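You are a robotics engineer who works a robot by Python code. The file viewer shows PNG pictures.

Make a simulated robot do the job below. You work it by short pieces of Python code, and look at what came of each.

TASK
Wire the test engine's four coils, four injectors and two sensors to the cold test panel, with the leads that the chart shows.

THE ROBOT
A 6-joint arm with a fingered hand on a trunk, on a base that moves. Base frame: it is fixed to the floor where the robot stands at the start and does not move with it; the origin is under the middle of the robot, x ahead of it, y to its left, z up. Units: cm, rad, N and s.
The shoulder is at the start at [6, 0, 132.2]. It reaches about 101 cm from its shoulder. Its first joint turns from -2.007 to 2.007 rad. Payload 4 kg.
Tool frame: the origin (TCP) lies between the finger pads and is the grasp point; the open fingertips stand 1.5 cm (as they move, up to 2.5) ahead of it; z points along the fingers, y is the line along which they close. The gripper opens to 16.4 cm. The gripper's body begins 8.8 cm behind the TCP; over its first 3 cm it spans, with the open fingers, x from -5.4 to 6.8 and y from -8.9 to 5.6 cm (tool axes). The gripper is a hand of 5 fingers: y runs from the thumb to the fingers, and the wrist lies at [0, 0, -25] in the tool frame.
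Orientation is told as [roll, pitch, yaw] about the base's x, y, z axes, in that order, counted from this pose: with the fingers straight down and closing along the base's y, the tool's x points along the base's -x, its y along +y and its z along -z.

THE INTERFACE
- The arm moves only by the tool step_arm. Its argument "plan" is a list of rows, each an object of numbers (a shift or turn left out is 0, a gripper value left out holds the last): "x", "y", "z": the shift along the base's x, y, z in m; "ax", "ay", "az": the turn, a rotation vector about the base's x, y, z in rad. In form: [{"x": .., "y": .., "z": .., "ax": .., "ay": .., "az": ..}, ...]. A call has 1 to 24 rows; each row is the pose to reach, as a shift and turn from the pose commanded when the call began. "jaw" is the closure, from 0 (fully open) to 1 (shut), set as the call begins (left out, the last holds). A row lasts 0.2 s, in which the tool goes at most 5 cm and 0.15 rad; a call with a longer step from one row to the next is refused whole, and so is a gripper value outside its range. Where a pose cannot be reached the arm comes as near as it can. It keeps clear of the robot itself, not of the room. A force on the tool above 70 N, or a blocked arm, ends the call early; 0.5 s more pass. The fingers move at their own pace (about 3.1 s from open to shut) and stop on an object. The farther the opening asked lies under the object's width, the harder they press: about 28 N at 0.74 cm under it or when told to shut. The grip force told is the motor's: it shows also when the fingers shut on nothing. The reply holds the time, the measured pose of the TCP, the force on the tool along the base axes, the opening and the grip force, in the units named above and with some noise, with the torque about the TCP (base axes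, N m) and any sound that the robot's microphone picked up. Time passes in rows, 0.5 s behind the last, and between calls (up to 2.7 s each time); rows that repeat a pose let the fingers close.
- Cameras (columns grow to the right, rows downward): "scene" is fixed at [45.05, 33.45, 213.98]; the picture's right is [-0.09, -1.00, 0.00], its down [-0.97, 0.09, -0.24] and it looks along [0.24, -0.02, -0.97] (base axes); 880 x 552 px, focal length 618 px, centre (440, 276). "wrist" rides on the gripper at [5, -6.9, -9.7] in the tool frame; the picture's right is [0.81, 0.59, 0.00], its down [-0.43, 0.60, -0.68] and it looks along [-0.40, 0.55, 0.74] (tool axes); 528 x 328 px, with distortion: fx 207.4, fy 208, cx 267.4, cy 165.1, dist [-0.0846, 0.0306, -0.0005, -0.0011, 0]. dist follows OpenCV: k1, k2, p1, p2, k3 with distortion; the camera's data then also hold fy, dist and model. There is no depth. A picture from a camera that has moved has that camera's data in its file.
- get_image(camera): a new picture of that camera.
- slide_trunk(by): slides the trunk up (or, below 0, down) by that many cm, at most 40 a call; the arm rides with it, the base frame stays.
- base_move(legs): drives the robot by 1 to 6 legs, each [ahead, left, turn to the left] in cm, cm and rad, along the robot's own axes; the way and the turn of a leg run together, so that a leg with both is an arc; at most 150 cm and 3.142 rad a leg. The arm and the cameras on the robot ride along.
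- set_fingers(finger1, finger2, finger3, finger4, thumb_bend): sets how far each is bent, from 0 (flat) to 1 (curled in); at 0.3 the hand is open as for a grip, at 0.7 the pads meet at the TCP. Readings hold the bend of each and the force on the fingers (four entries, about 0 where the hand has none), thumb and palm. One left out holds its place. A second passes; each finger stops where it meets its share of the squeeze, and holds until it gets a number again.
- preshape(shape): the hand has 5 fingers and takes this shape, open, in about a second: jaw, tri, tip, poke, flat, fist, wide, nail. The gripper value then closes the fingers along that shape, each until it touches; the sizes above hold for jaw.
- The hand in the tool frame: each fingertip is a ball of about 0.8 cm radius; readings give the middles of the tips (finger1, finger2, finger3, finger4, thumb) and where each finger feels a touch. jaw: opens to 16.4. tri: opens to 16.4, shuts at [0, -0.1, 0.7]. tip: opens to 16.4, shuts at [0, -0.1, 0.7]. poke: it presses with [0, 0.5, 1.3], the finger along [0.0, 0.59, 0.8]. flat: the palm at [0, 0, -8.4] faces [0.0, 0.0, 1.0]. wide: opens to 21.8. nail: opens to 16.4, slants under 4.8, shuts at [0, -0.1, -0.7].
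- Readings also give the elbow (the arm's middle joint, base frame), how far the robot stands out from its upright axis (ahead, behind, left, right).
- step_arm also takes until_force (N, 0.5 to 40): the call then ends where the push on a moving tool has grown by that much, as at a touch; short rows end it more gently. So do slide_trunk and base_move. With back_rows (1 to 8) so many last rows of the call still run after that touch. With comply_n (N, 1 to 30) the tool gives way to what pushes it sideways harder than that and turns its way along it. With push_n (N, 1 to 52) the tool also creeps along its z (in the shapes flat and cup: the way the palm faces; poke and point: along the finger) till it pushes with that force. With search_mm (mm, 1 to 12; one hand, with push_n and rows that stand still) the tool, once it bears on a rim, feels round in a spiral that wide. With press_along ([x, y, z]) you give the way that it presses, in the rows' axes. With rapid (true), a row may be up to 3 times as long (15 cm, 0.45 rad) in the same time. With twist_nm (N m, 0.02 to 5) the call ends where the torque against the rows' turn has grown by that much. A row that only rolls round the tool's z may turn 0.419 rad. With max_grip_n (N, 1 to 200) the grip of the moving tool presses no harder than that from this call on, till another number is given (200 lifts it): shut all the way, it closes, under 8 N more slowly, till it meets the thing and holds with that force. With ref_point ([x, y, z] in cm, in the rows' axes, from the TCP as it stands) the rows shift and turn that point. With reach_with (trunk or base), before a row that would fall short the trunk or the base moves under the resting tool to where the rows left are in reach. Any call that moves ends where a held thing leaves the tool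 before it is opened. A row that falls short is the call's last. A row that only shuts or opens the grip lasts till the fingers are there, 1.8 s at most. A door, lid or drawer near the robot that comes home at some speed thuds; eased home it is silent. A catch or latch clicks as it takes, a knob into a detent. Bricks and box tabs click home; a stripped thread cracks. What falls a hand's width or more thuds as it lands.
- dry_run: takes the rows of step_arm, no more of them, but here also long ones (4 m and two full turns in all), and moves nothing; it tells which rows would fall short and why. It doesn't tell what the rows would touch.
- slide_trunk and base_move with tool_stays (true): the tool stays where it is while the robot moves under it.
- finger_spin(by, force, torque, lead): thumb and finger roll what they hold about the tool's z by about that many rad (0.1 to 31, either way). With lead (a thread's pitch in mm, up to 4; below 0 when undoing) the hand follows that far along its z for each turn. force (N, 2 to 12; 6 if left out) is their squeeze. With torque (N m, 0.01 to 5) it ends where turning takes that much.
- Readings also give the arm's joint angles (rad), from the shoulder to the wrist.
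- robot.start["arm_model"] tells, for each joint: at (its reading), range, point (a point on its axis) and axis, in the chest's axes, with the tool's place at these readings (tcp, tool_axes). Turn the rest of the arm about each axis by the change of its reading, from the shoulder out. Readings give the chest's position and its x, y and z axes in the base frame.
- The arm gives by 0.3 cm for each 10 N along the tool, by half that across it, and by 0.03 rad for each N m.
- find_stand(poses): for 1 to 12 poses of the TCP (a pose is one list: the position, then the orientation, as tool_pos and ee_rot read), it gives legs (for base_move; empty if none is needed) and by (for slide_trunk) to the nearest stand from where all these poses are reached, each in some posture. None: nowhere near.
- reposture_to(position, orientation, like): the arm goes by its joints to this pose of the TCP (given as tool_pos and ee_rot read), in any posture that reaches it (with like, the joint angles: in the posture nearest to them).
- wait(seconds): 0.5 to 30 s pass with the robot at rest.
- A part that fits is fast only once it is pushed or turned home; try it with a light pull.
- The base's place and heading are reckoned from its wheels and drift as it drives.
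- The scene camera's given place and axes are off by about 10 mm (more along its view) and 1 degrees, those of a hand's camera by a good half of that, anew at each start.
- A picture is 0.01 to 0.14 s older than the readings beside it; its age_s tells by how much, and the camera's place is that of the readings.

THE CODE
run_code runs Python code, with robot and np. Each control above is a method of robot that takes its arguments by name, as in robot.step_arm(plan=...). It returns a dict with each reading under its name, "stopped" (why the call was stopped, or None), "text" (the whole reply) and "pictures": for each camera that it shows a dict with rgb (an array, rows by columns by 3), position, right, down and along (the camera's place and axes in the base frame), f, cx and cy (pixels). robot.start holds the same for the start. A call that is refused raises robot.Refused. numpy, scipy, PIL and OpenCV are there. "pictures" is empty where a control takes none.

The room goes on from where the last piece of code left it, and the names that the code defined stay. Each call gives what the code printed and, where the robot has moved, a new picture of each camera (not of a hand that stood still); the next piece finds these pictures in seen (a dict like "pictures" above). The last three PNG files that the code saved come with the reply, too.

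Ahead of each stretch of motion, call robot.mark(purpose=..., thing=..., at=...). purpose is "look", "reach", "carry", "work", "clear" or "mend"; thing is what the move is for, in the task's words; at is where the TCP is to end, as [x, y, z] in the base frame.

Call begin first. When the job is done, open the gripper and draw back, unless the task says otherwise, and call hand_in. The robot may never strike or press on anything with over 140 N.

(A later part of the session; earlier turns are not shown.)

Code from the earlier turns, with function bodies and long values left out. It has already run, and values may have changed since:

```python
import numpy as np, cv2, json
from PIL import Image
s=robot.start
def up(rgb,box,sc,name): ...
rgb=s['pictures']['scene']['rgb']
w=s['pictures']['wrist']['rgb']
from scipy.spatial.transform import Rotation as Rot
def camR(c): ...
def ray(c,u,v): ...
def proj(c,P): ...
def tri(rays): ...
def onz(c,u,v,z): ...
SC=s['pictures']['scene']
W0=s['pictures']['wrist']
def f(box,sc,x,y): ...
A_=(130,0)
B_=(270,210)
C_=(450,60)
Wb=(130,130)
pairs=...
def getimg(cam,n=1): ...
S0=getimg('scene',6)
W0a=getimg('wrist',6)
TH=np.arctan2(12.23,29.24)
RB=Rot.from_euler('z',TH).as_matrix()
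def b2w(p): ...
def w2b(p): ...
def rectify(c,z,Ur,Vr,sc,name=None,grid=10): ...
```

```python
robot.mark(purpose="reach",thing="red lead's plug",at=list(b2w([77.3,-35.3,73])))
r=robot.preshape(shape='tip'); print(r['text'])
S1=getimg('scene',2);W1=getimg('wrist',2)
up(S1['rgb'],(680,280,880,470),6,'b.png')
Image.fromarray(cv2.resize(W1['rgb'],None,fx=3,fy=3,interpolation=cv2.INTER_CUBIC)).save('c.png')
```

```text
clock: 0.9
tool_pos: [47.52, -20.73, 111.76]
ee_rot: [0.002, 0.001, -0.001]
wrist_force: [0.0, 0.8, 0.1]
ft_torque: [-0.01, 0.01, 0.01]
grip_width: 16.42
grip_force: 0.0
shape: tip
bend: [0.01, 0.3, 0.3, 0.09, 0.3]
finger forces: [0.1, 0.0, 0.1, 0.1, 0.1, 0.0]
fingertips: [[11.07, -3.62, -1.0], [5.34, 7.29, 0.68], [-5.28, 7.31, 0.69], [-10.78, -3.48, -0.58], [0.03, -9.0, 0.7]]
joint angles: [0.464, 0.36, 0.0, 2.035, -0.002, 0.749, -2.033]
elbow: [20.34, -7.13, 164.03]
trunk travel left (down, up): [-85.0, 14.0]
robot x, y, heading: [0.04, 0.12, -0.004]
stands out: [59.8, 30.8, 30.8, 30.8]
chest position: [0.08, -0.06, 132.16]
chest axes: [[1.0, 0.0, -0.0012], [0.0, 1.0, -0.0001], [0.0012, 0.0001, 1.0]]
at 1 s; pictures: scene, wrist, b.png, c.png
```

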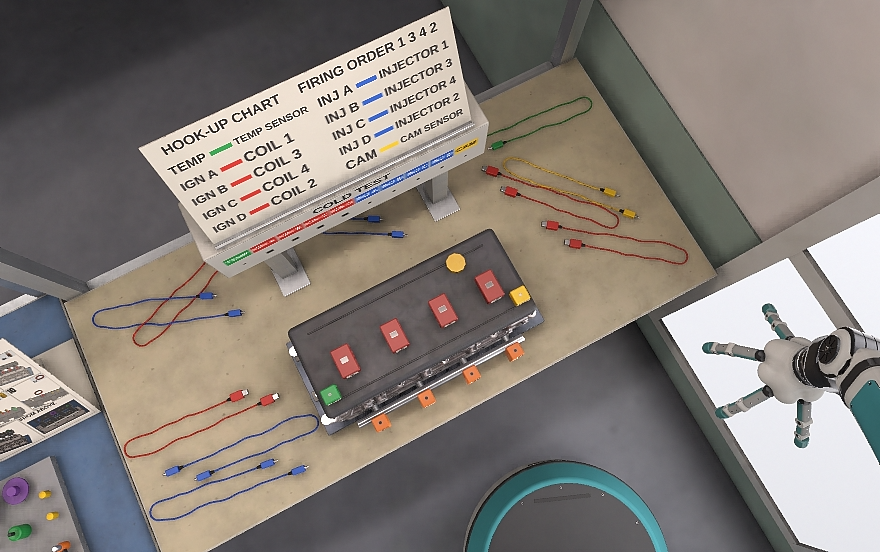

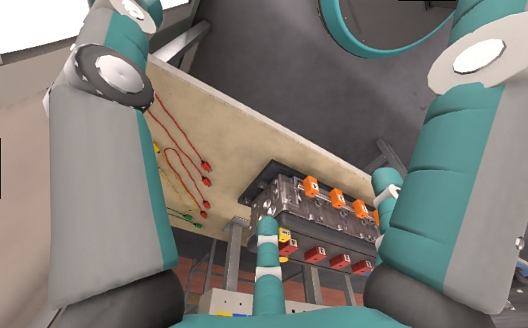

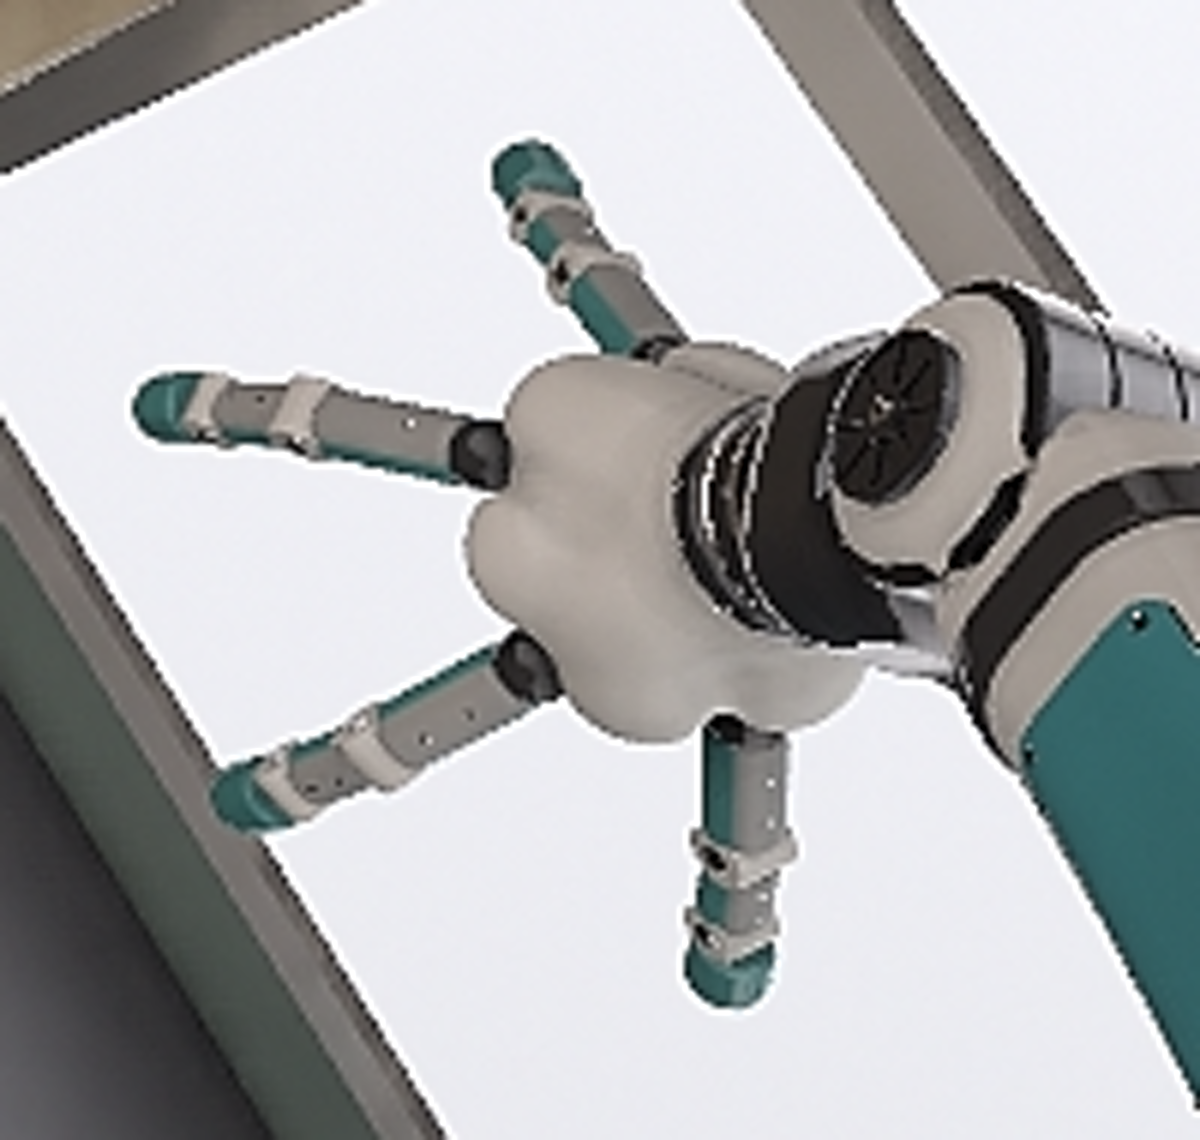

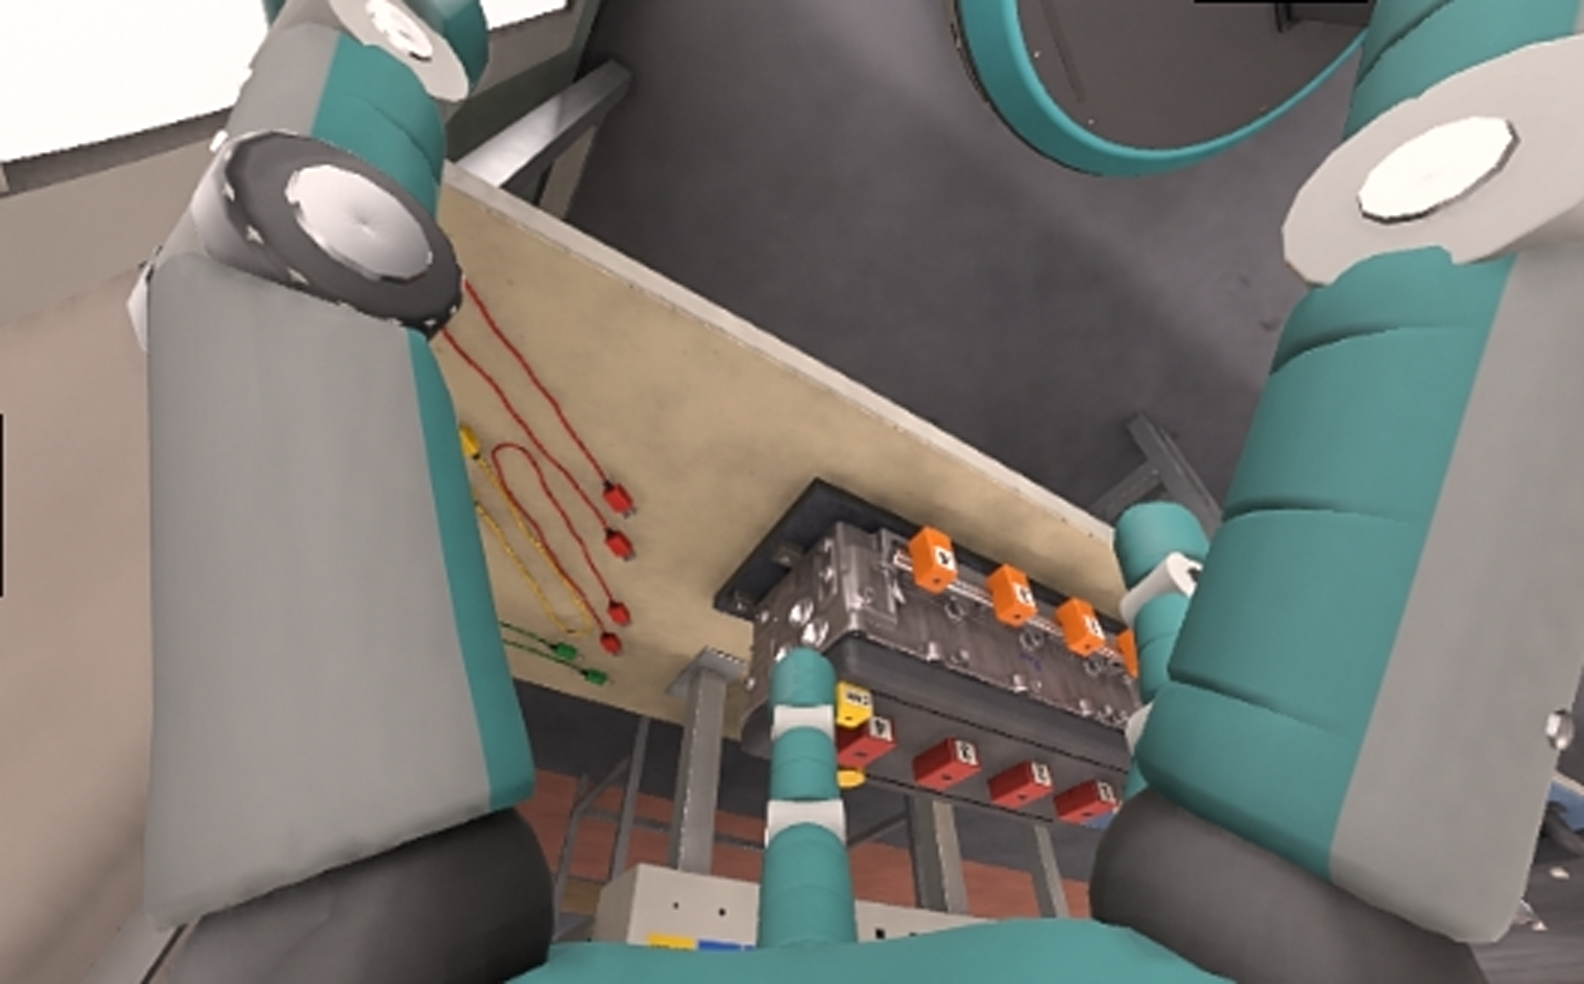

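```python
def show(r,keys=('clock','tool_pos','ee_rot','wrist_force','ft_torque','grip_width','grip_force','bend','finger forces','fingertips','stopped')):
    for k in keys:
        if k in r: print(k,r[k])
    known=('clock','tool_pos','ee_rot','wrist_force','ft_torque','grip_width','grip_force','shape','bend','finger forces','fingertips','joint angles','elbow','trunk travel','robot x','stands out','chest')
    for l in r['text'].split('\n'):
        if not l.startswith(known): print('>>',l)
def savew(c,name='c.png',sc=3):
    Image.fromarray(cv2.resize(c['rgb'],None,fx=sc,fy=sc,interpolation=cv2.INTER_CUBIC)).save(name)
r=robot.set_fingers(finger1=1.0,finger4=1.0,finger2=0.55,finger3=0.55,thumb_bend=0.55); show(r)
r=robot.get_image(camera='scene'); show(r)
S1=getimg('scene',2);W1=getimg('wrist',2)
up(S1['rgb'],(680,280,880,470),6,'b.png');savew(W1)
```

```text
clock 3.0
tool_pos [47.42, -20.81, 111.8]
ee_rot [0.002, 0.001, -0.001]
wrist_force [0.4, -0.2, 0.2]
ft_torque [0.01, -0.03, -0.01]
grip_width 2.43
grip_force 0.1
bend [0.61, 0.55, 0.55, 0.61, 0.55]
finger forces [0.0, 0.0, 0.0, 0.1, 0.0, 0.0]
fingertips [[2.37, -0.83, 0.86], [2.3, 3.2, 0.65], [-2.31, 3.27, 0.7], [-2.29, -0.76, 0.97], [-0.03, -3.93, 0.68]]
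stopped None
>> mean force: [-0.07, 0.01, 0.02]
stopped None
>> taken
at 3 s; pictures: scene, wrist, b.png, c.png
```

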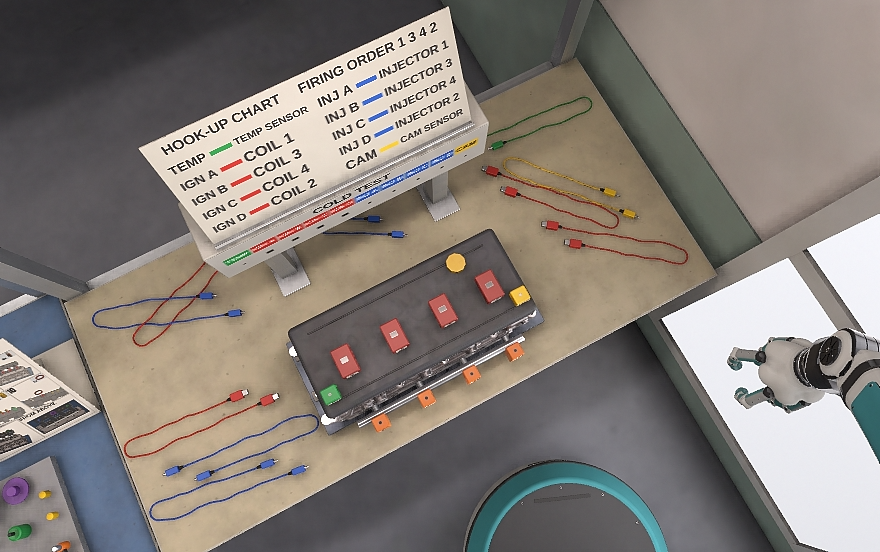

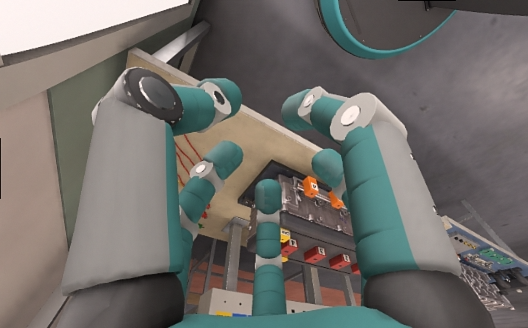

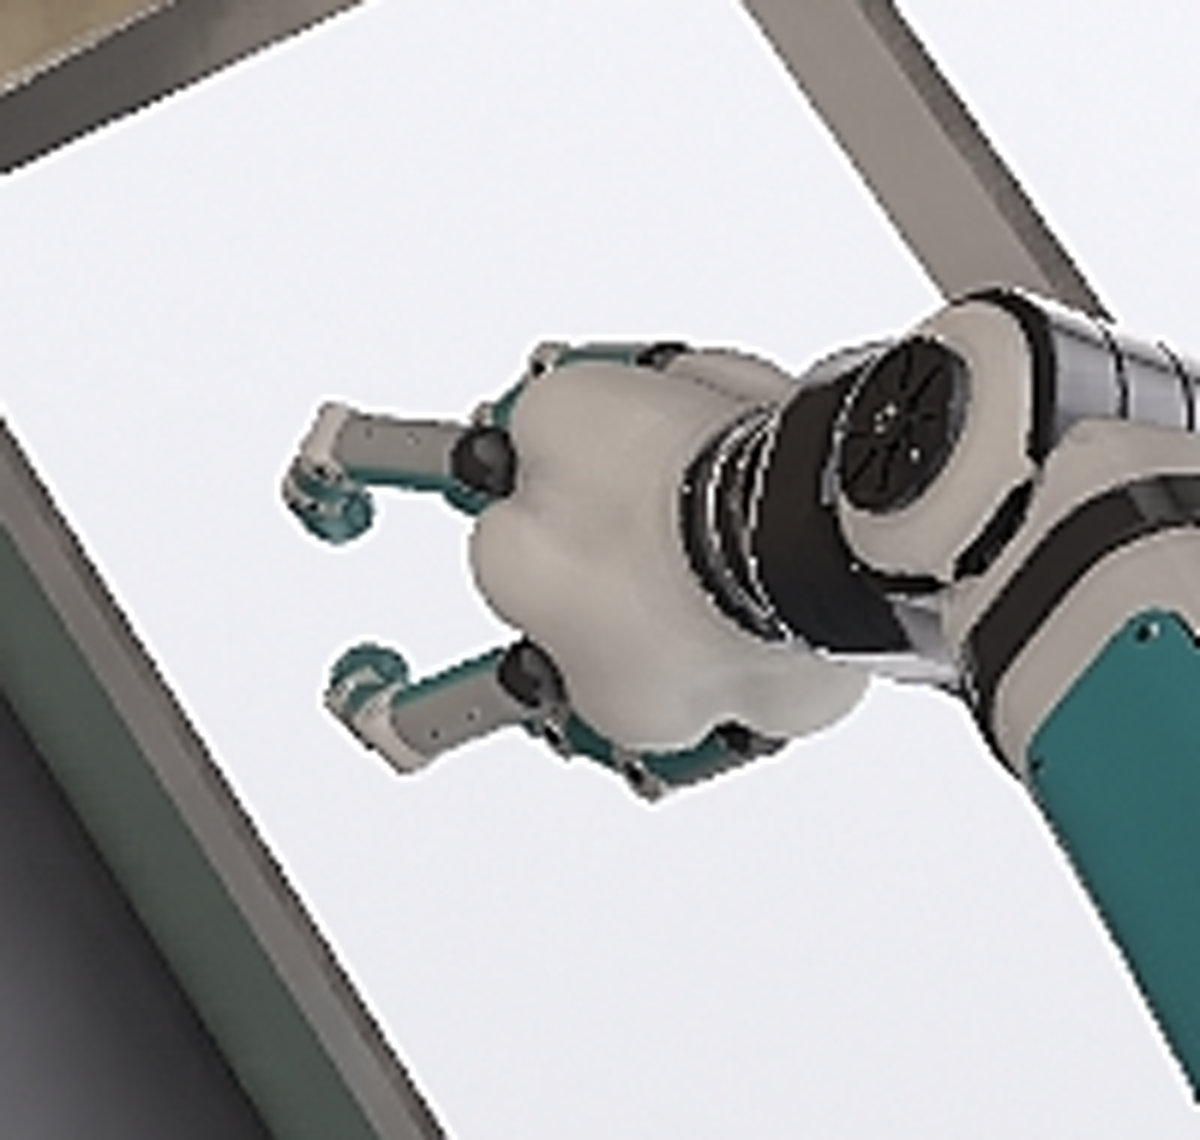

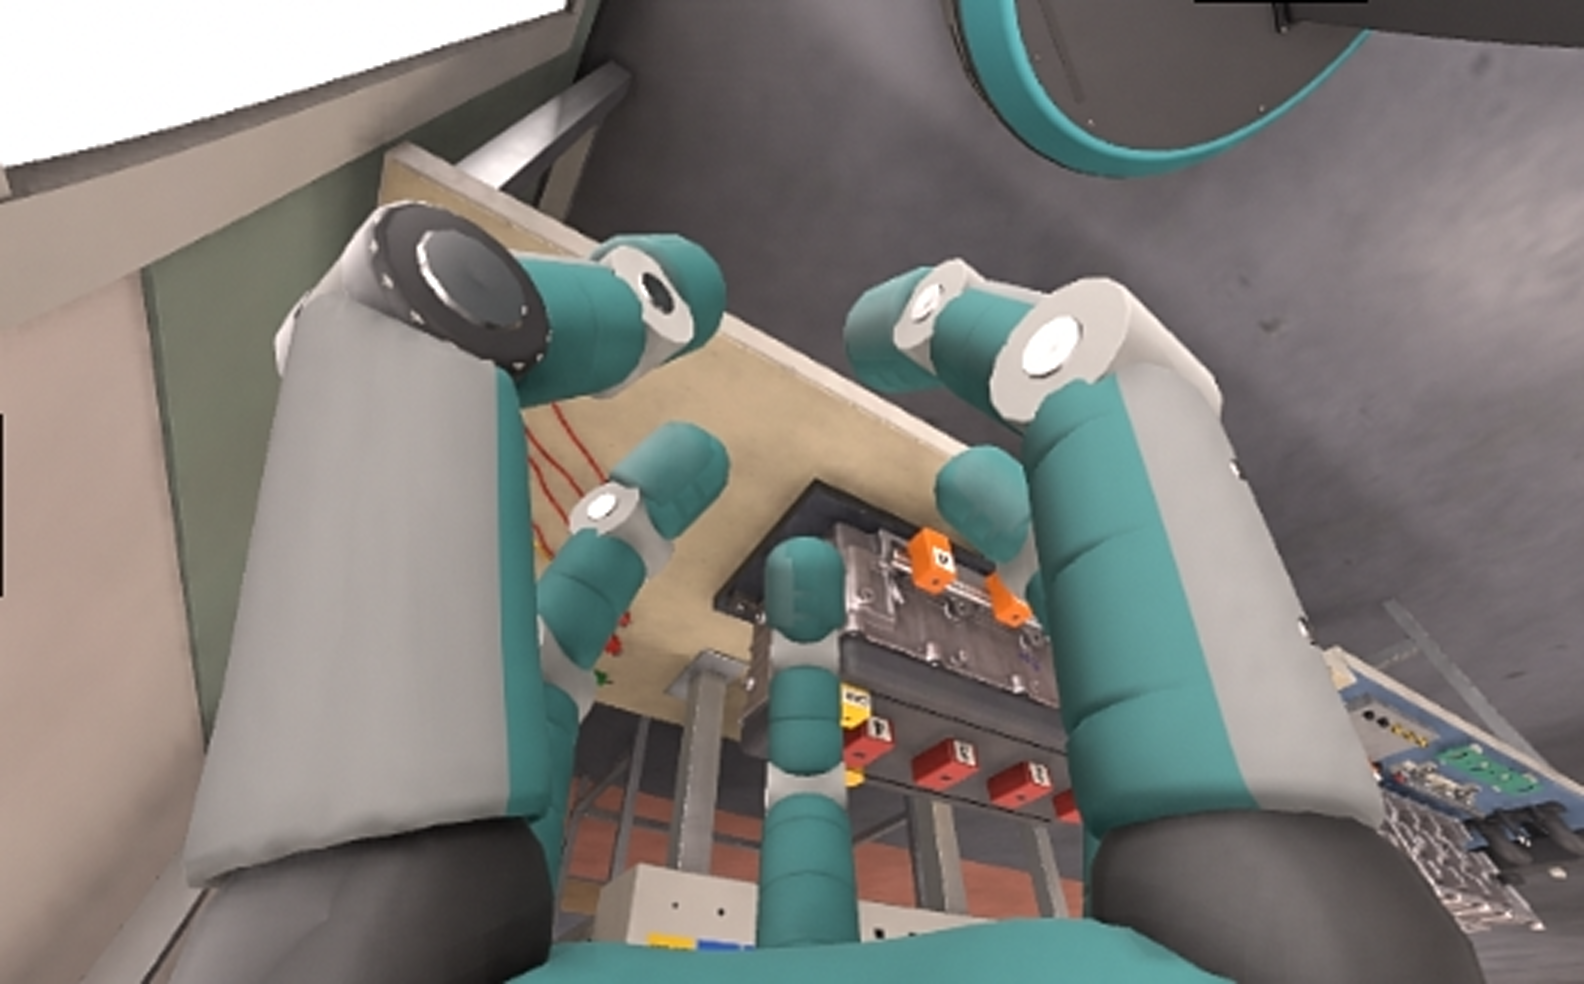

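```python
r=robot.wait(seconds=1.0); show(r)
W1=getimg('wrist',2);savew(W1)
```

```text
clock 4.0
tool_pos [47.46, -20.79, 111.81]
ee_rot [0.002, 0.001, -0.001]
wrist_force [-0.1, 0.6, -0.1]
ft_torque [0.02, -0.01, 0.04]
grip_width 2.74
grip_force 0.1
bend [0.75, 0.55, 0.55, 0.74, 0.55]
finger forces [0.0, 0.1, 0.1, 0.1, 0.0, 0.1]
fingertips [[0.45, 0.16, -0.35], [2.3, 3.2, 0.65], [-2.31, 3.27, 0.7], [-0.49, 0.17, -0.23], [-0.03, -3.93, 0.68]]
stopped None
>> mean force: [0.01, 0.05, 0.12]
at 4 s; pictures: scene, wrist, c.png
```

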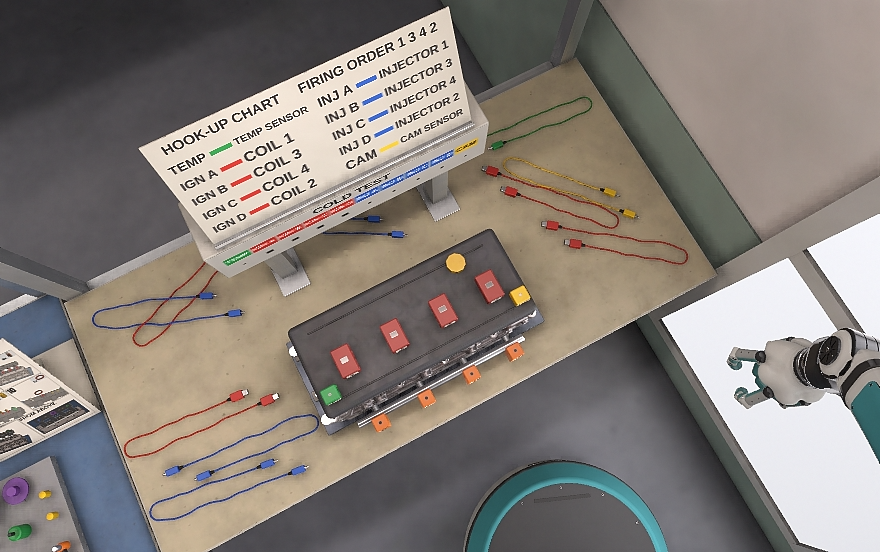

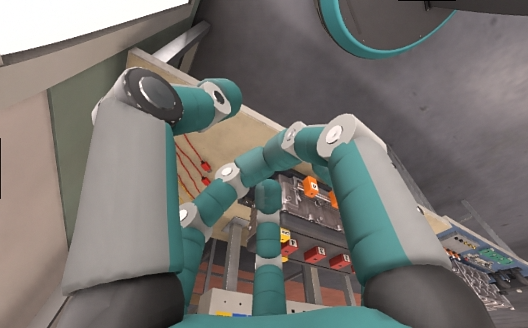

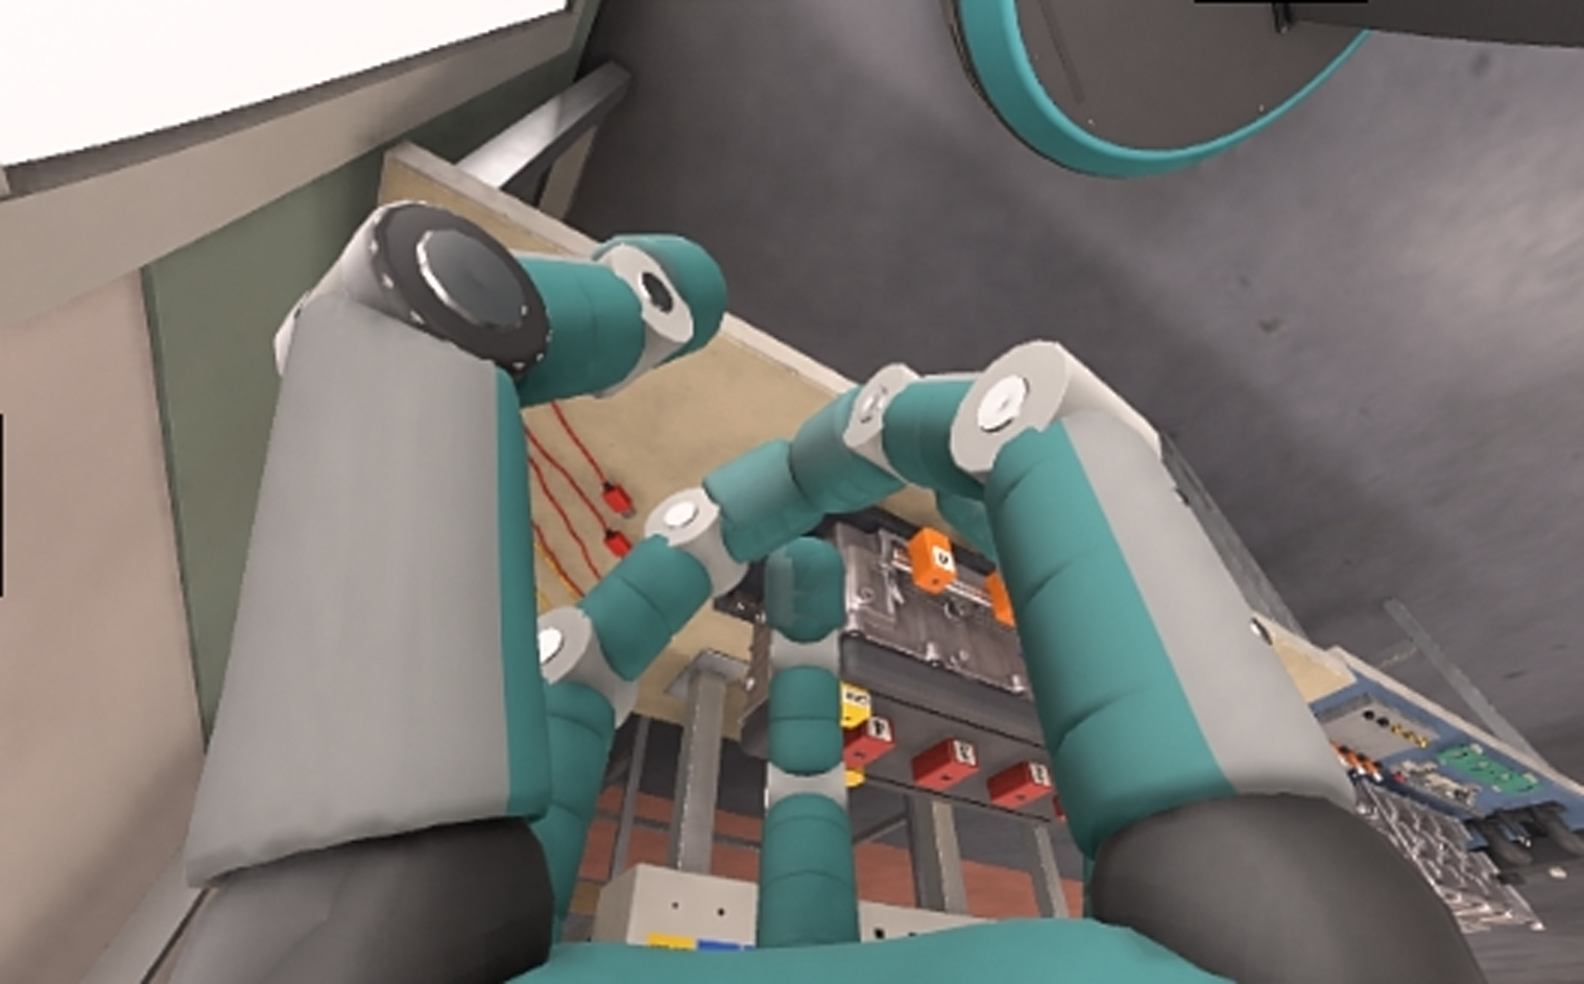

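```python
def pose(r):
    R=Rot.from_euler('xyz',r['ee_rot']).as_matrix()@np.diag([-1.,1,-1]); return np.array(r['tool_pos'],float),R
p,R=pose(s)
CT=dict(W0);CT['position']=R.T@(W0['position']-p)
for k in('right','down','along'):CT[k]=R.T@W0[k]
print({k:v for k,v in CT.items() if k!='rgb'})
AZ={'t':-90,'f1':-18,'f2':54,'f3':126,'f4':198}
def onfinger(name,x,y,hw):
    a=np.radians(AZ[name]);e=np.array([np.cos(a),np.sin(a),0]);n=np.array([-np.sin(a),np.cos(a),0])
    o,d=ray(CT,(x+.5)/3-.5,(y+.5)/3-.5); sg=np.sign(n@o)
    t=(sg*hw-n@o)/(n@d);P=o+t*d;return np.array([P@e,P[2]])
for hw in (0.8,0.9,1.0):
  print('hw',hw)
  for lab,nm,pts in [('.3','t',[(365,228),(403,33)]),('.3','f1',[(1272,226),(1212,38)]),('.55','t',[(468,277),(655,289)]),('.59','f1',[(1050,346),(928,299)]),('.75','f1',[(1001,404),(873,404)]),('.75','f4',[(545,650),(680,514)]),('0','f1',[(1436,169)])]:
    q=[onfinger(nm,*x,hw) for x in pts];print(lab,nm,q,np.linalg.norm(q[0]-q[-1]).round(2))
```

```text
{'position': array([ 4.92, -7.05, -9.73]), 'right': array([0.81, 0.59, 0.  ]), 'down': array([-0.43,  0.6 , -0.68]), 'along': array([-0.4 ,  0.55,  0.74]), 'f': 207.4, 'cx': 267.4, 'cy': 165.1, 'fy': 208.0, 'dist': array([-0.08,  0.03, -0.  , -0.  ,  0.  ]), 'model': 'radial', 'age_s': 0.048}
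hw 0.8
.3 t [array([ 7.83, -4.36]), array([ 9.2 , -1.14])] 3.5
.3 f1 [array([ 7.86, -4.3 ]), array([ 9.15, -0.87])] 3.66
.55 t [array([ 7.01, -3.87]), array([ 5.15, -0.84])] 3.55
.59 f1 [array([ 5.7 , -3.34]), array([4.41, 0.13])] 3.7
.75 f1 [array([ 4.87, -3.54]), array([ 2.81, -1.1 ])] 3.2
.75 f4 [array([ 4.68, -3.63]), array([ 2.48, -0.89])] 3.52
0 f1 [array([ 8.65, -5.  ])] 0.0
hw 0.9
.3 t [array([ 7.81, -4.49]), array([ 9.15, -1.35])] 3.42
.3 f1 [array([ 7.83, -4.42]), array([ 9.1 , -1.08])] 3.58
.55 t [array([ 7.01, -4.01]), array([ 5.2 , -1.06])] 3.46
.59 f1 [array([ 5.73, -3.48]), array([ 4.46, -0.1 ])] 3.62
.75 f1 [array([ 4.92, -3.68]), array([ 2.9 , -1.29])] 3.13
.75 f4 [array([ 4.59, -3.71]), array([ 2.41, -1.01])] 3.47
0 f1 [array([ 8.61, -5.11])] 0.0
hw 1.0
.3 t [array([ 7.79, -4.62]), array([ 9.1 , -1.56])] 3.33
.3 f1 [array([ 7.81, -4.55]), array([ 9.04, -1.28])] 3.49
.55 t [array([ 7.01, -4.15]), array([ 5.24, -1.27])] 3.38
.59 f1 [array([ 5.76, -3.63]), array([ 4.52, -0.32])] 3.53
.75 f1 [array([ 4.96, -3.82]), array([ 2.99, -1.49])] 3.05
.75 f4 [array([ 4.49, -3.79]), array([ 2.34, -1.13])] 3.42
0 f1 [array([ 8.57, -5.22])] 0.0
at 4 s; pictures: none, as the robot has not moved
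```

```python
r=robot.wait(seconds=2.0); show(r)
W1=getimg('wrist',2);savew(W1)
```

```text
clock 6.0
tool_pos [47.46, -20.79, 111.81]
ee_rot [0.002, 0.001, -0.001]
wrist_force [0.5, 0.1, -0.3]
ft_torque [0.01, 0.04, -0.01]
grip_width 2.75
grip_force 0.0
bend [0.75, 0.55, 0.55, 0.74, 0.55]
finger forces [0.1, 0.0, 0.1, 0.0, 0.0, 0.0]
fingertips [[0.45, 0.16, -0.35], [2.3, 3.2, 0.65], [-2.31, 3.27, 0.7], [-0.49, 0.17, -0.23], [-0.03, -3.93, 0.68]]
stopped None
>> mean force: [0.14, 0.02, -0.19]
at 6 s; pictures: scene, wrist, c.png
```

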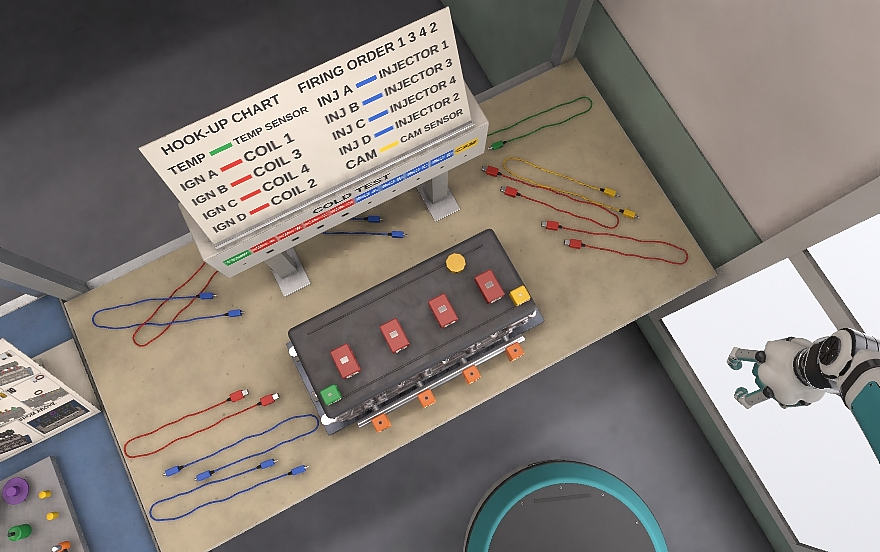

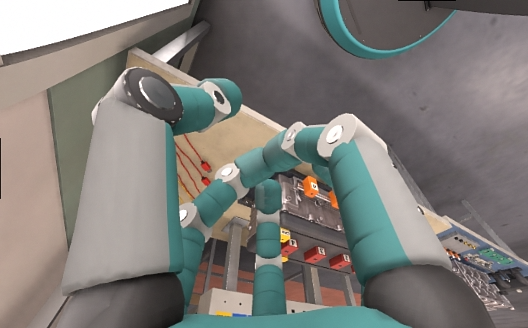

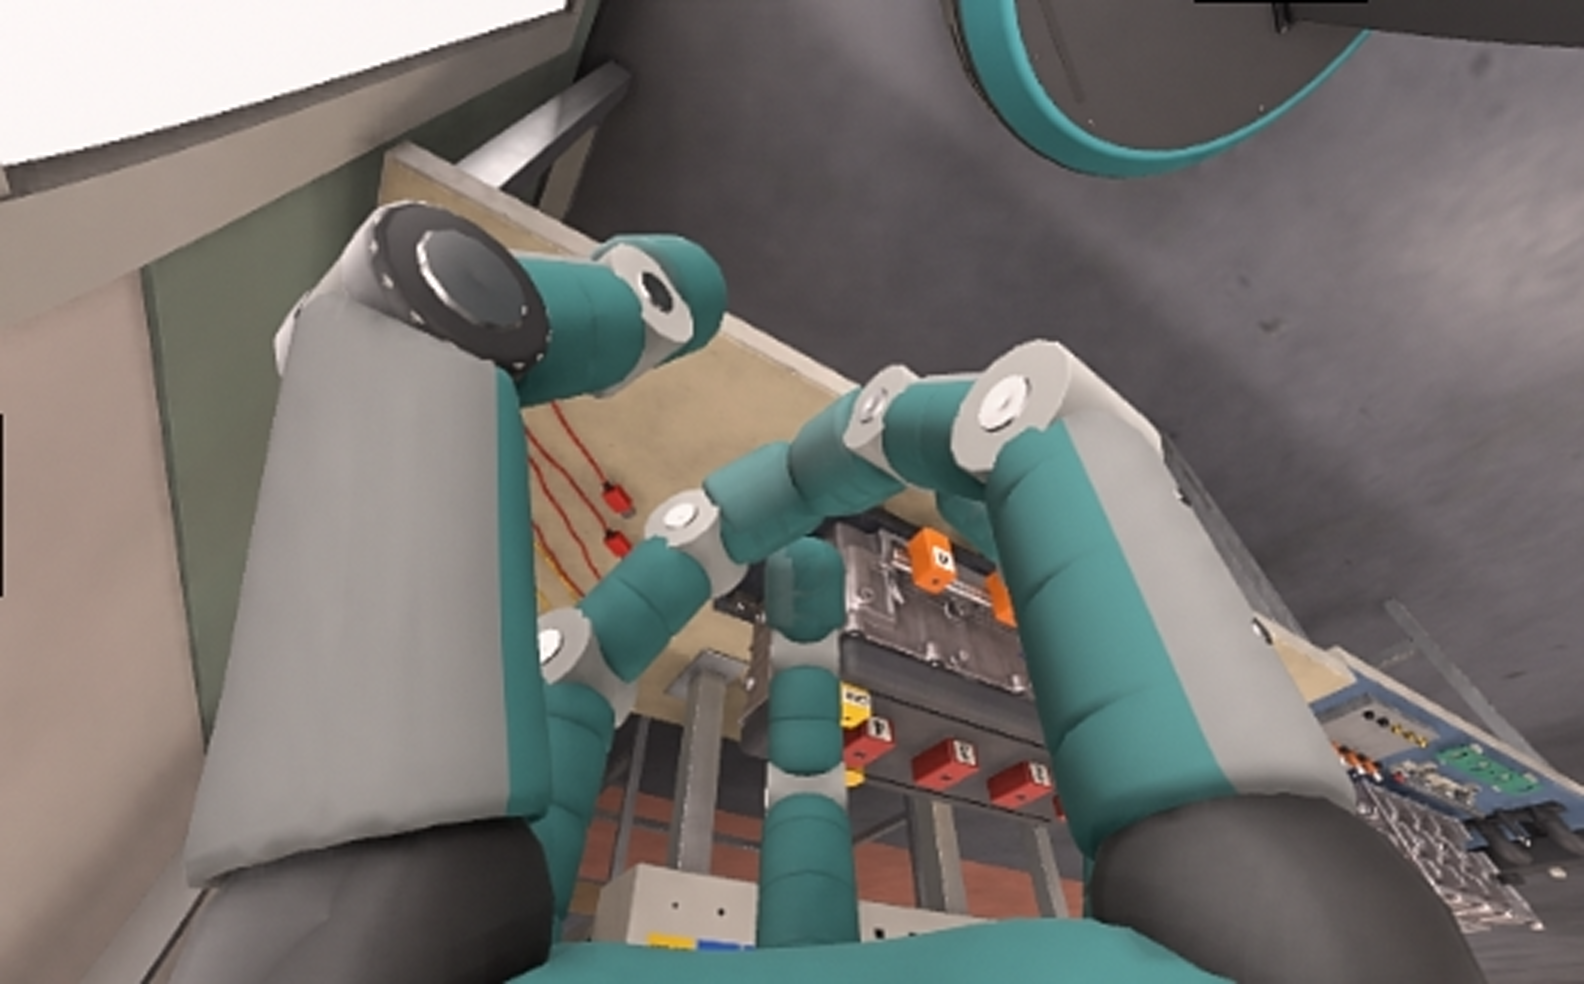

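```python
r=robot.set_fingers(finger1=1.0,finger4=0.62); show(r)
r=robot.wait(seconds=1.0); show(r)
W1=getimg('wrist',2);savew(W1)
```

```text
clock 7.2
tool_pos [47.46, -20.79, 111.81]
ee_rot [0.002, 0.001, -0.001]
wrist_force [0.5, 0.7, -0.2]
ft_torque [0.02, 0.0, -0.02]
grip_width 5.09
grip_force 0.0
bend [0.95, 0.55, 0.55, 0.62, 0.55]
finger forces [0.0, 0.1, 0.0, 0.1, 0.0, 0.1]
fingertips [[-2.07, 0.73, -3.61], [2.3, 3.2, 0.65], [-2.31, 3.27, 0.7], [-2.36, -0.71, 0.69], [-0.03, -3.93, 0.68]]
stopped None
>> mean force: [0.04, 0.13, 0.07]
clock 8.2
tool_pos [47.46, -20.79, 111.81]
ee_rot [0.002, 0.001, -0.001]
wrist_force [-0.2, 0.5, -0.3]
ft_torque [-0.02, 0.0, -0.02]
grip_width 5.8
grip_force 0.0
bend [1.0, 0.55, 0.55, 0.62, 0.55]
finger forces [0.0, 0.0, 0.1, 0.1, 0.1, 0.1]
fingertips [[-2.02, 0.75, -4.69], [2.3, 3.2, 0.65], [-2.31, 3.27, 0.7], [-2.36, -0.71, 0.69], [-0.03, -3.93, 0.68]]
stopped None
>> mean force: [0.05, -0.03, -0.01]
at 8 s; pictures: scene, wrist, c.png
```

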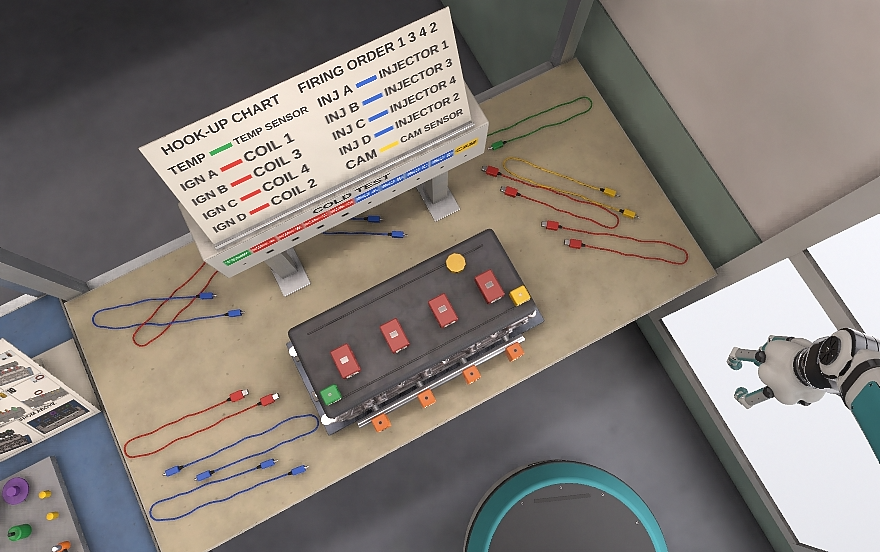

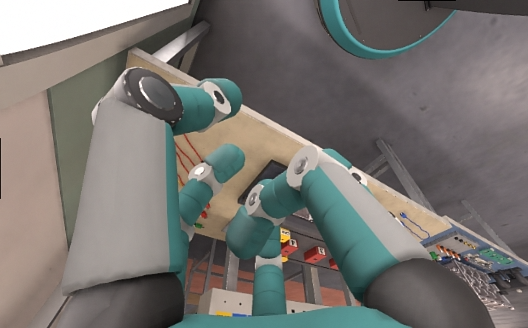

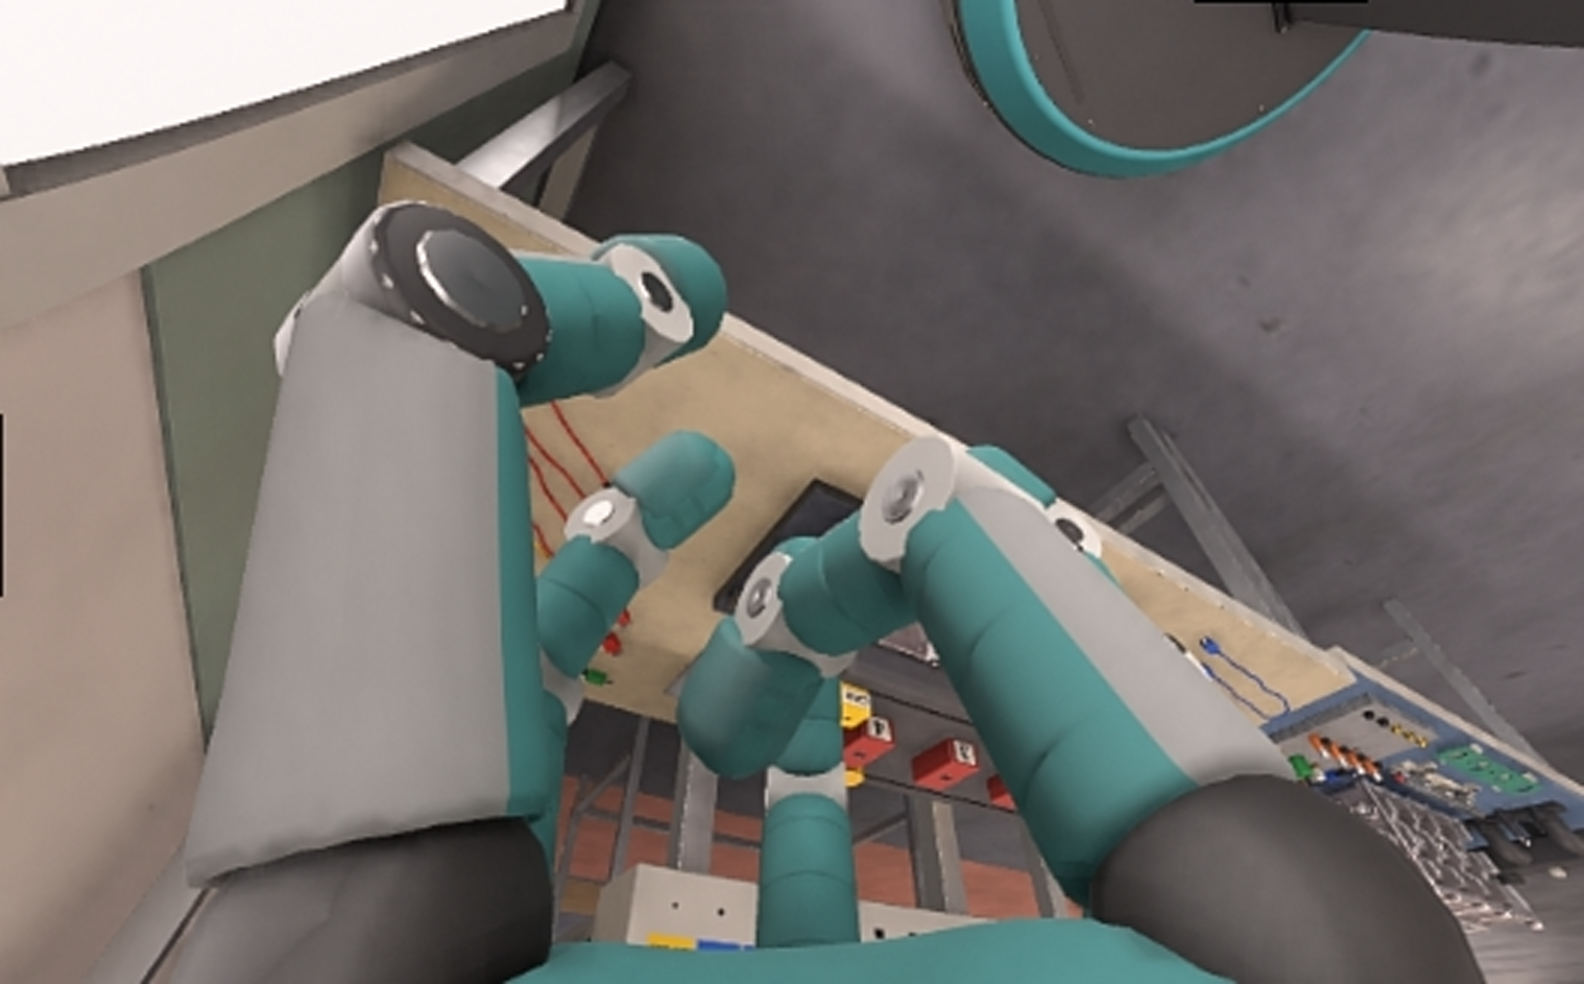

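```python
r=robot.set_fingers(finger4=0.89,finger2=0.64,finger3=0.6,thumb_bend=0.6); show(r,('bend','fingertips','finger forces'))
r=robot.set_fingers(finger2=0.81); show(r)
W1=getimg('wrist',2);savew(W1)
for lab,nm,pts in [('1','f1',[(903,493),(758,597)])]:
    q=[onfinger(nm,*x,0.85) for x in pts];print(lab,nm,q,np.linalg.norm(q[0]-q[-1]).round(2))
```

```text
bend [1.0, 0.64, 0.6, 0.86, 0.6]
fingertips [[-2.02, 0.75, -4.69], [1.21, 1.69, 0.64], [-1.72, 2.35, 0.78], [1.41, 0.41, -2.01], [-0.09, -2.83, 0.66]]
finger forces [0.0, 0.0, 0.0, 0.0, 0.0, 0.1]
>> mean force: [-0.19, 0.05, -0.06]
clock 10.6
tool_pos [47.46, -20.79, 111.81]
ee_rot [0.002, 0.001, -0.001]
wrist_force [-0.8, 0.2, 0.3]
ft_torque [0.0, 0.02, 0.02]
grip_width 5.22
grip_force 0.1
bend [1.0, 0.78, 0.6, 0.87, 0.61]
finger forces [0.0, 0.0, 0.0, 0.0, 0.0, 0.0]
fingertips [[-2.02, 0.74, -4.92], [-0.35, -0.2, -0.6], [-1.72, 2.35, 0.78], [1.47, 0.27, -2.13], [0.07, -2.71, 0.54]]
stopped None
>> mean force: [0.13, 0.1, 0.2]
1 f1 [array([ 3.16, -3.63]), array([-0.4 , -3.09])] 3.6
at 11 s; pictures: scene, wrist, c.png
```

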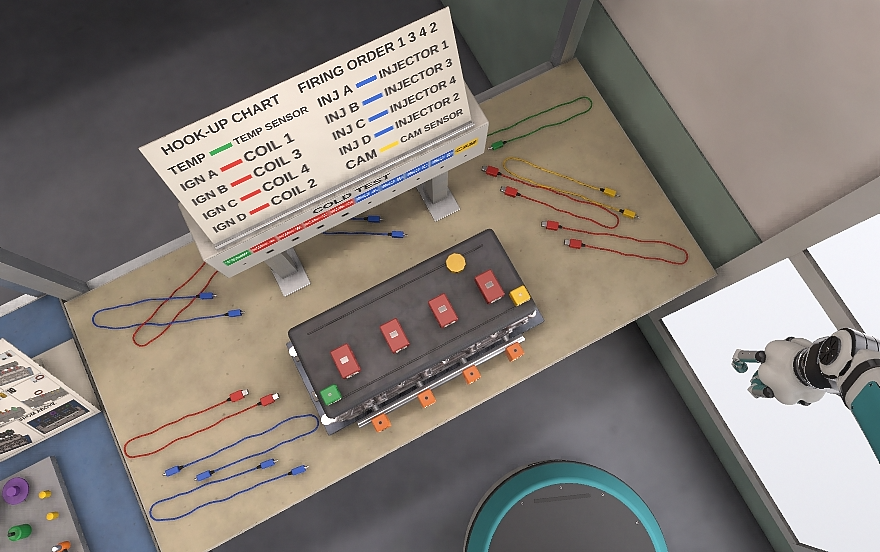

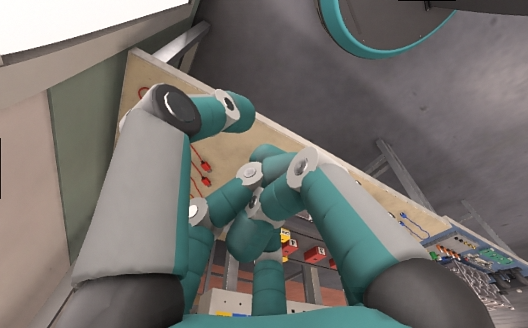

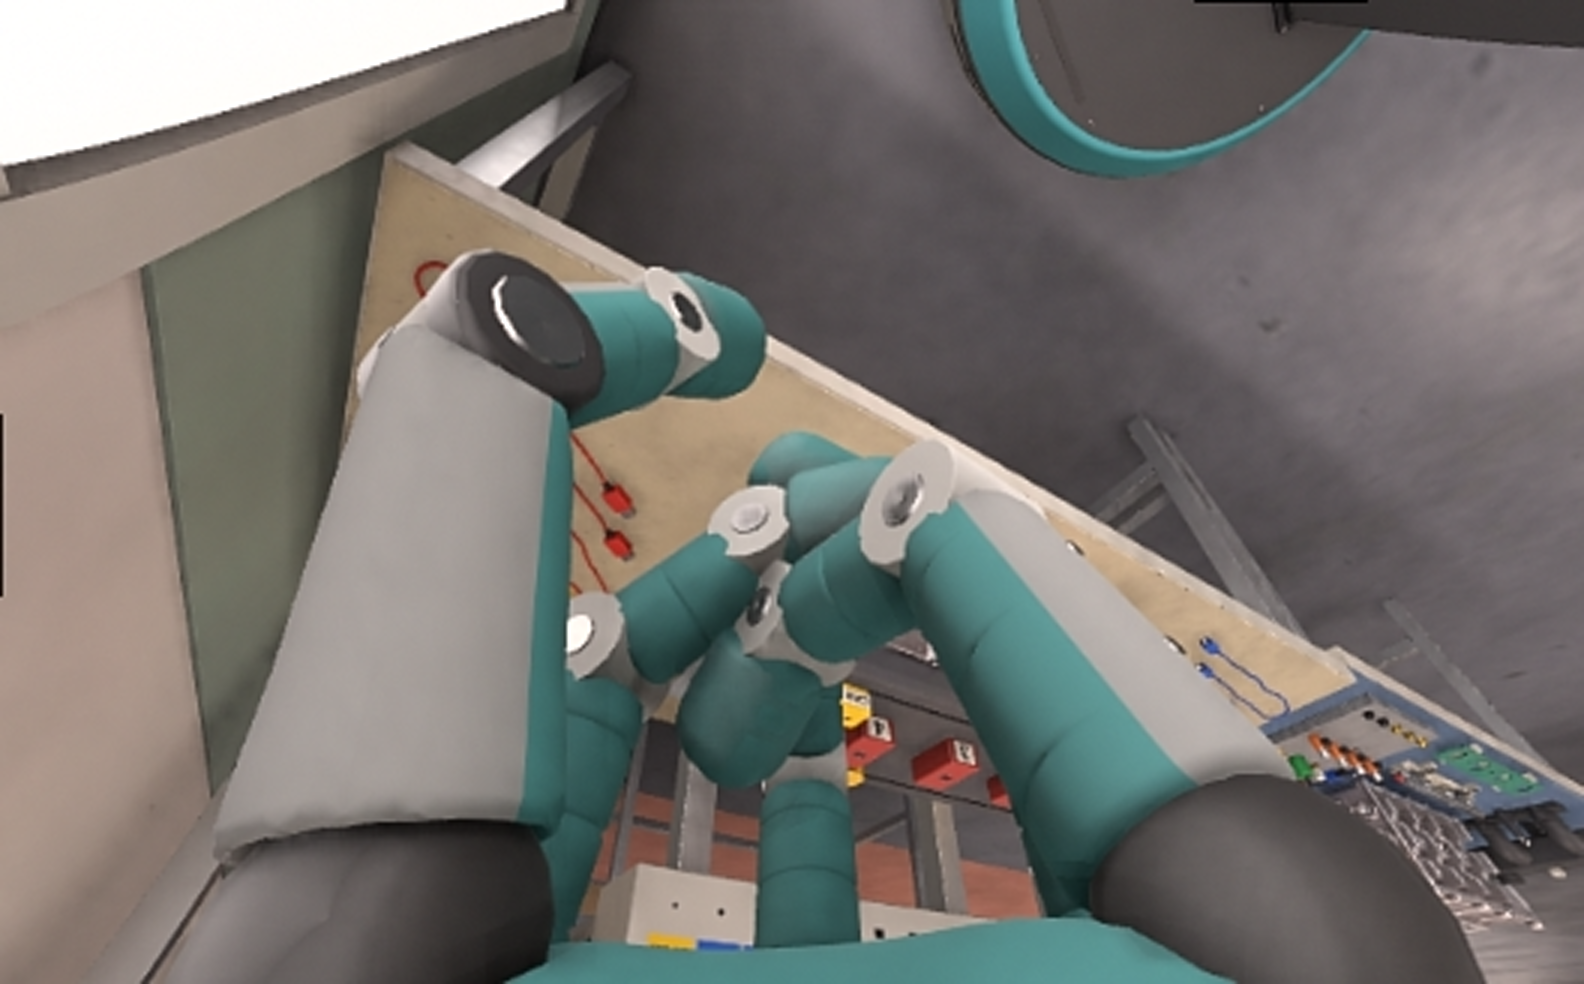

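```python
def onplaneB(c,u,v,axis,val):
    o,d=ray(c,u,v);o=w2b(o);d=w2b(d);return o+d*(val-o[axis])/d[axis]
for nm,(x,y) in {'ptl':(302,1040),'ptr':(1434,490),'pbl':(398,1110),'pbr':(1420,612)}.items():
    print(nm,onplaneB(SC,*f(A_,4,x,y),0,97.3))
for nm,(x,y) in {'back l':(196,820),'back r':(1345,335),'chart bl':(342,975),'chart br':(1365,478)}.items():
    print(nm,onplaneB(SC,*f(A_,4,x,y),2,113.4))
print('chart tl',onplaneB(SC,*f(A_,4,35,595),1,33.3),'tr',onplaneB(SC,*f(A_,4,1275,27),1,-16.9))
for nm,(x,y) in {'e bl':(92,605),'e br':(1110,90),'e fl':(300,1035),'e fr':(1335,480)}.items():
    print(nm,onplaneB(SC,*f(B_,5,x,y),2,92.3))
print('oil',onplaneB(SC,*f(B_,5,928,263),2,94))
# wall/floor line
for uv in [(640,325),(700,415),(785,550),(455,15),(490,80)]: print('floor',onplaneB(SC,*uv,2,0))
W3=W1
for x,y in [(1135,420),(1300,640),(1160,470),(1390,605),(620,70),(560,215)]: print('wfloor',onplaneB(W3,x/3,y/3,2,0))
print(w2b(SC['position']))
up(S0['rgb'],(430,380,700,552),5,'a.png')
up(W1['rgb'],(340,100,528,328),6,'b.png')
```

```text
ptl [ 97.3   35.54 113.47]
ptr [ 97.3  -18.98 113.19]
pbl [ 97.3   35.59 101.12]
pbr [ 97.3  -19.3  100.25]
back l [108.57  35.77 113.4 ]
back r [105.84 -19.08 113.4 ]
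chart bl [ 99.18  32.95 113.4 ]
chart br [ 99.17 -16.48 113.4 ]
chart tl [108.68  33.3  132.85] tr [109.01 -16.9  132.17]
e bl [85.12 31.34 92.3 ]
e br [ 84.94 -14.76  92.3 ]
e fl [66.23 31.21 92.3 ]
e fr [ 66.39 -14.75  92.3 ]
oil [81.57 -4.36 94.  ]
floor [ 52.52 -64.62   0.  ]
floor [ 17.02 -66.04   0.  ]
floor [-31.19 -66.59   0.  ]
floor [192.41 -66.44  -0.  ]
floor [160.67 -64.72   0.  ]
wfloor [60.59 72.79  0.  ]
wfloor [ 91.48 206.26   0.  ]
wfloor [67.62 91.94  0.  ]
wfloor [ 63.61 213.63   0.  ]
wfloor [ 57.6  -59.85   0.  ]
wfloor [ 86.05 -61.22   0.  ]
[ 54.47  13.48 213.98]
at 11 s; pictures: a.png, b.png
```

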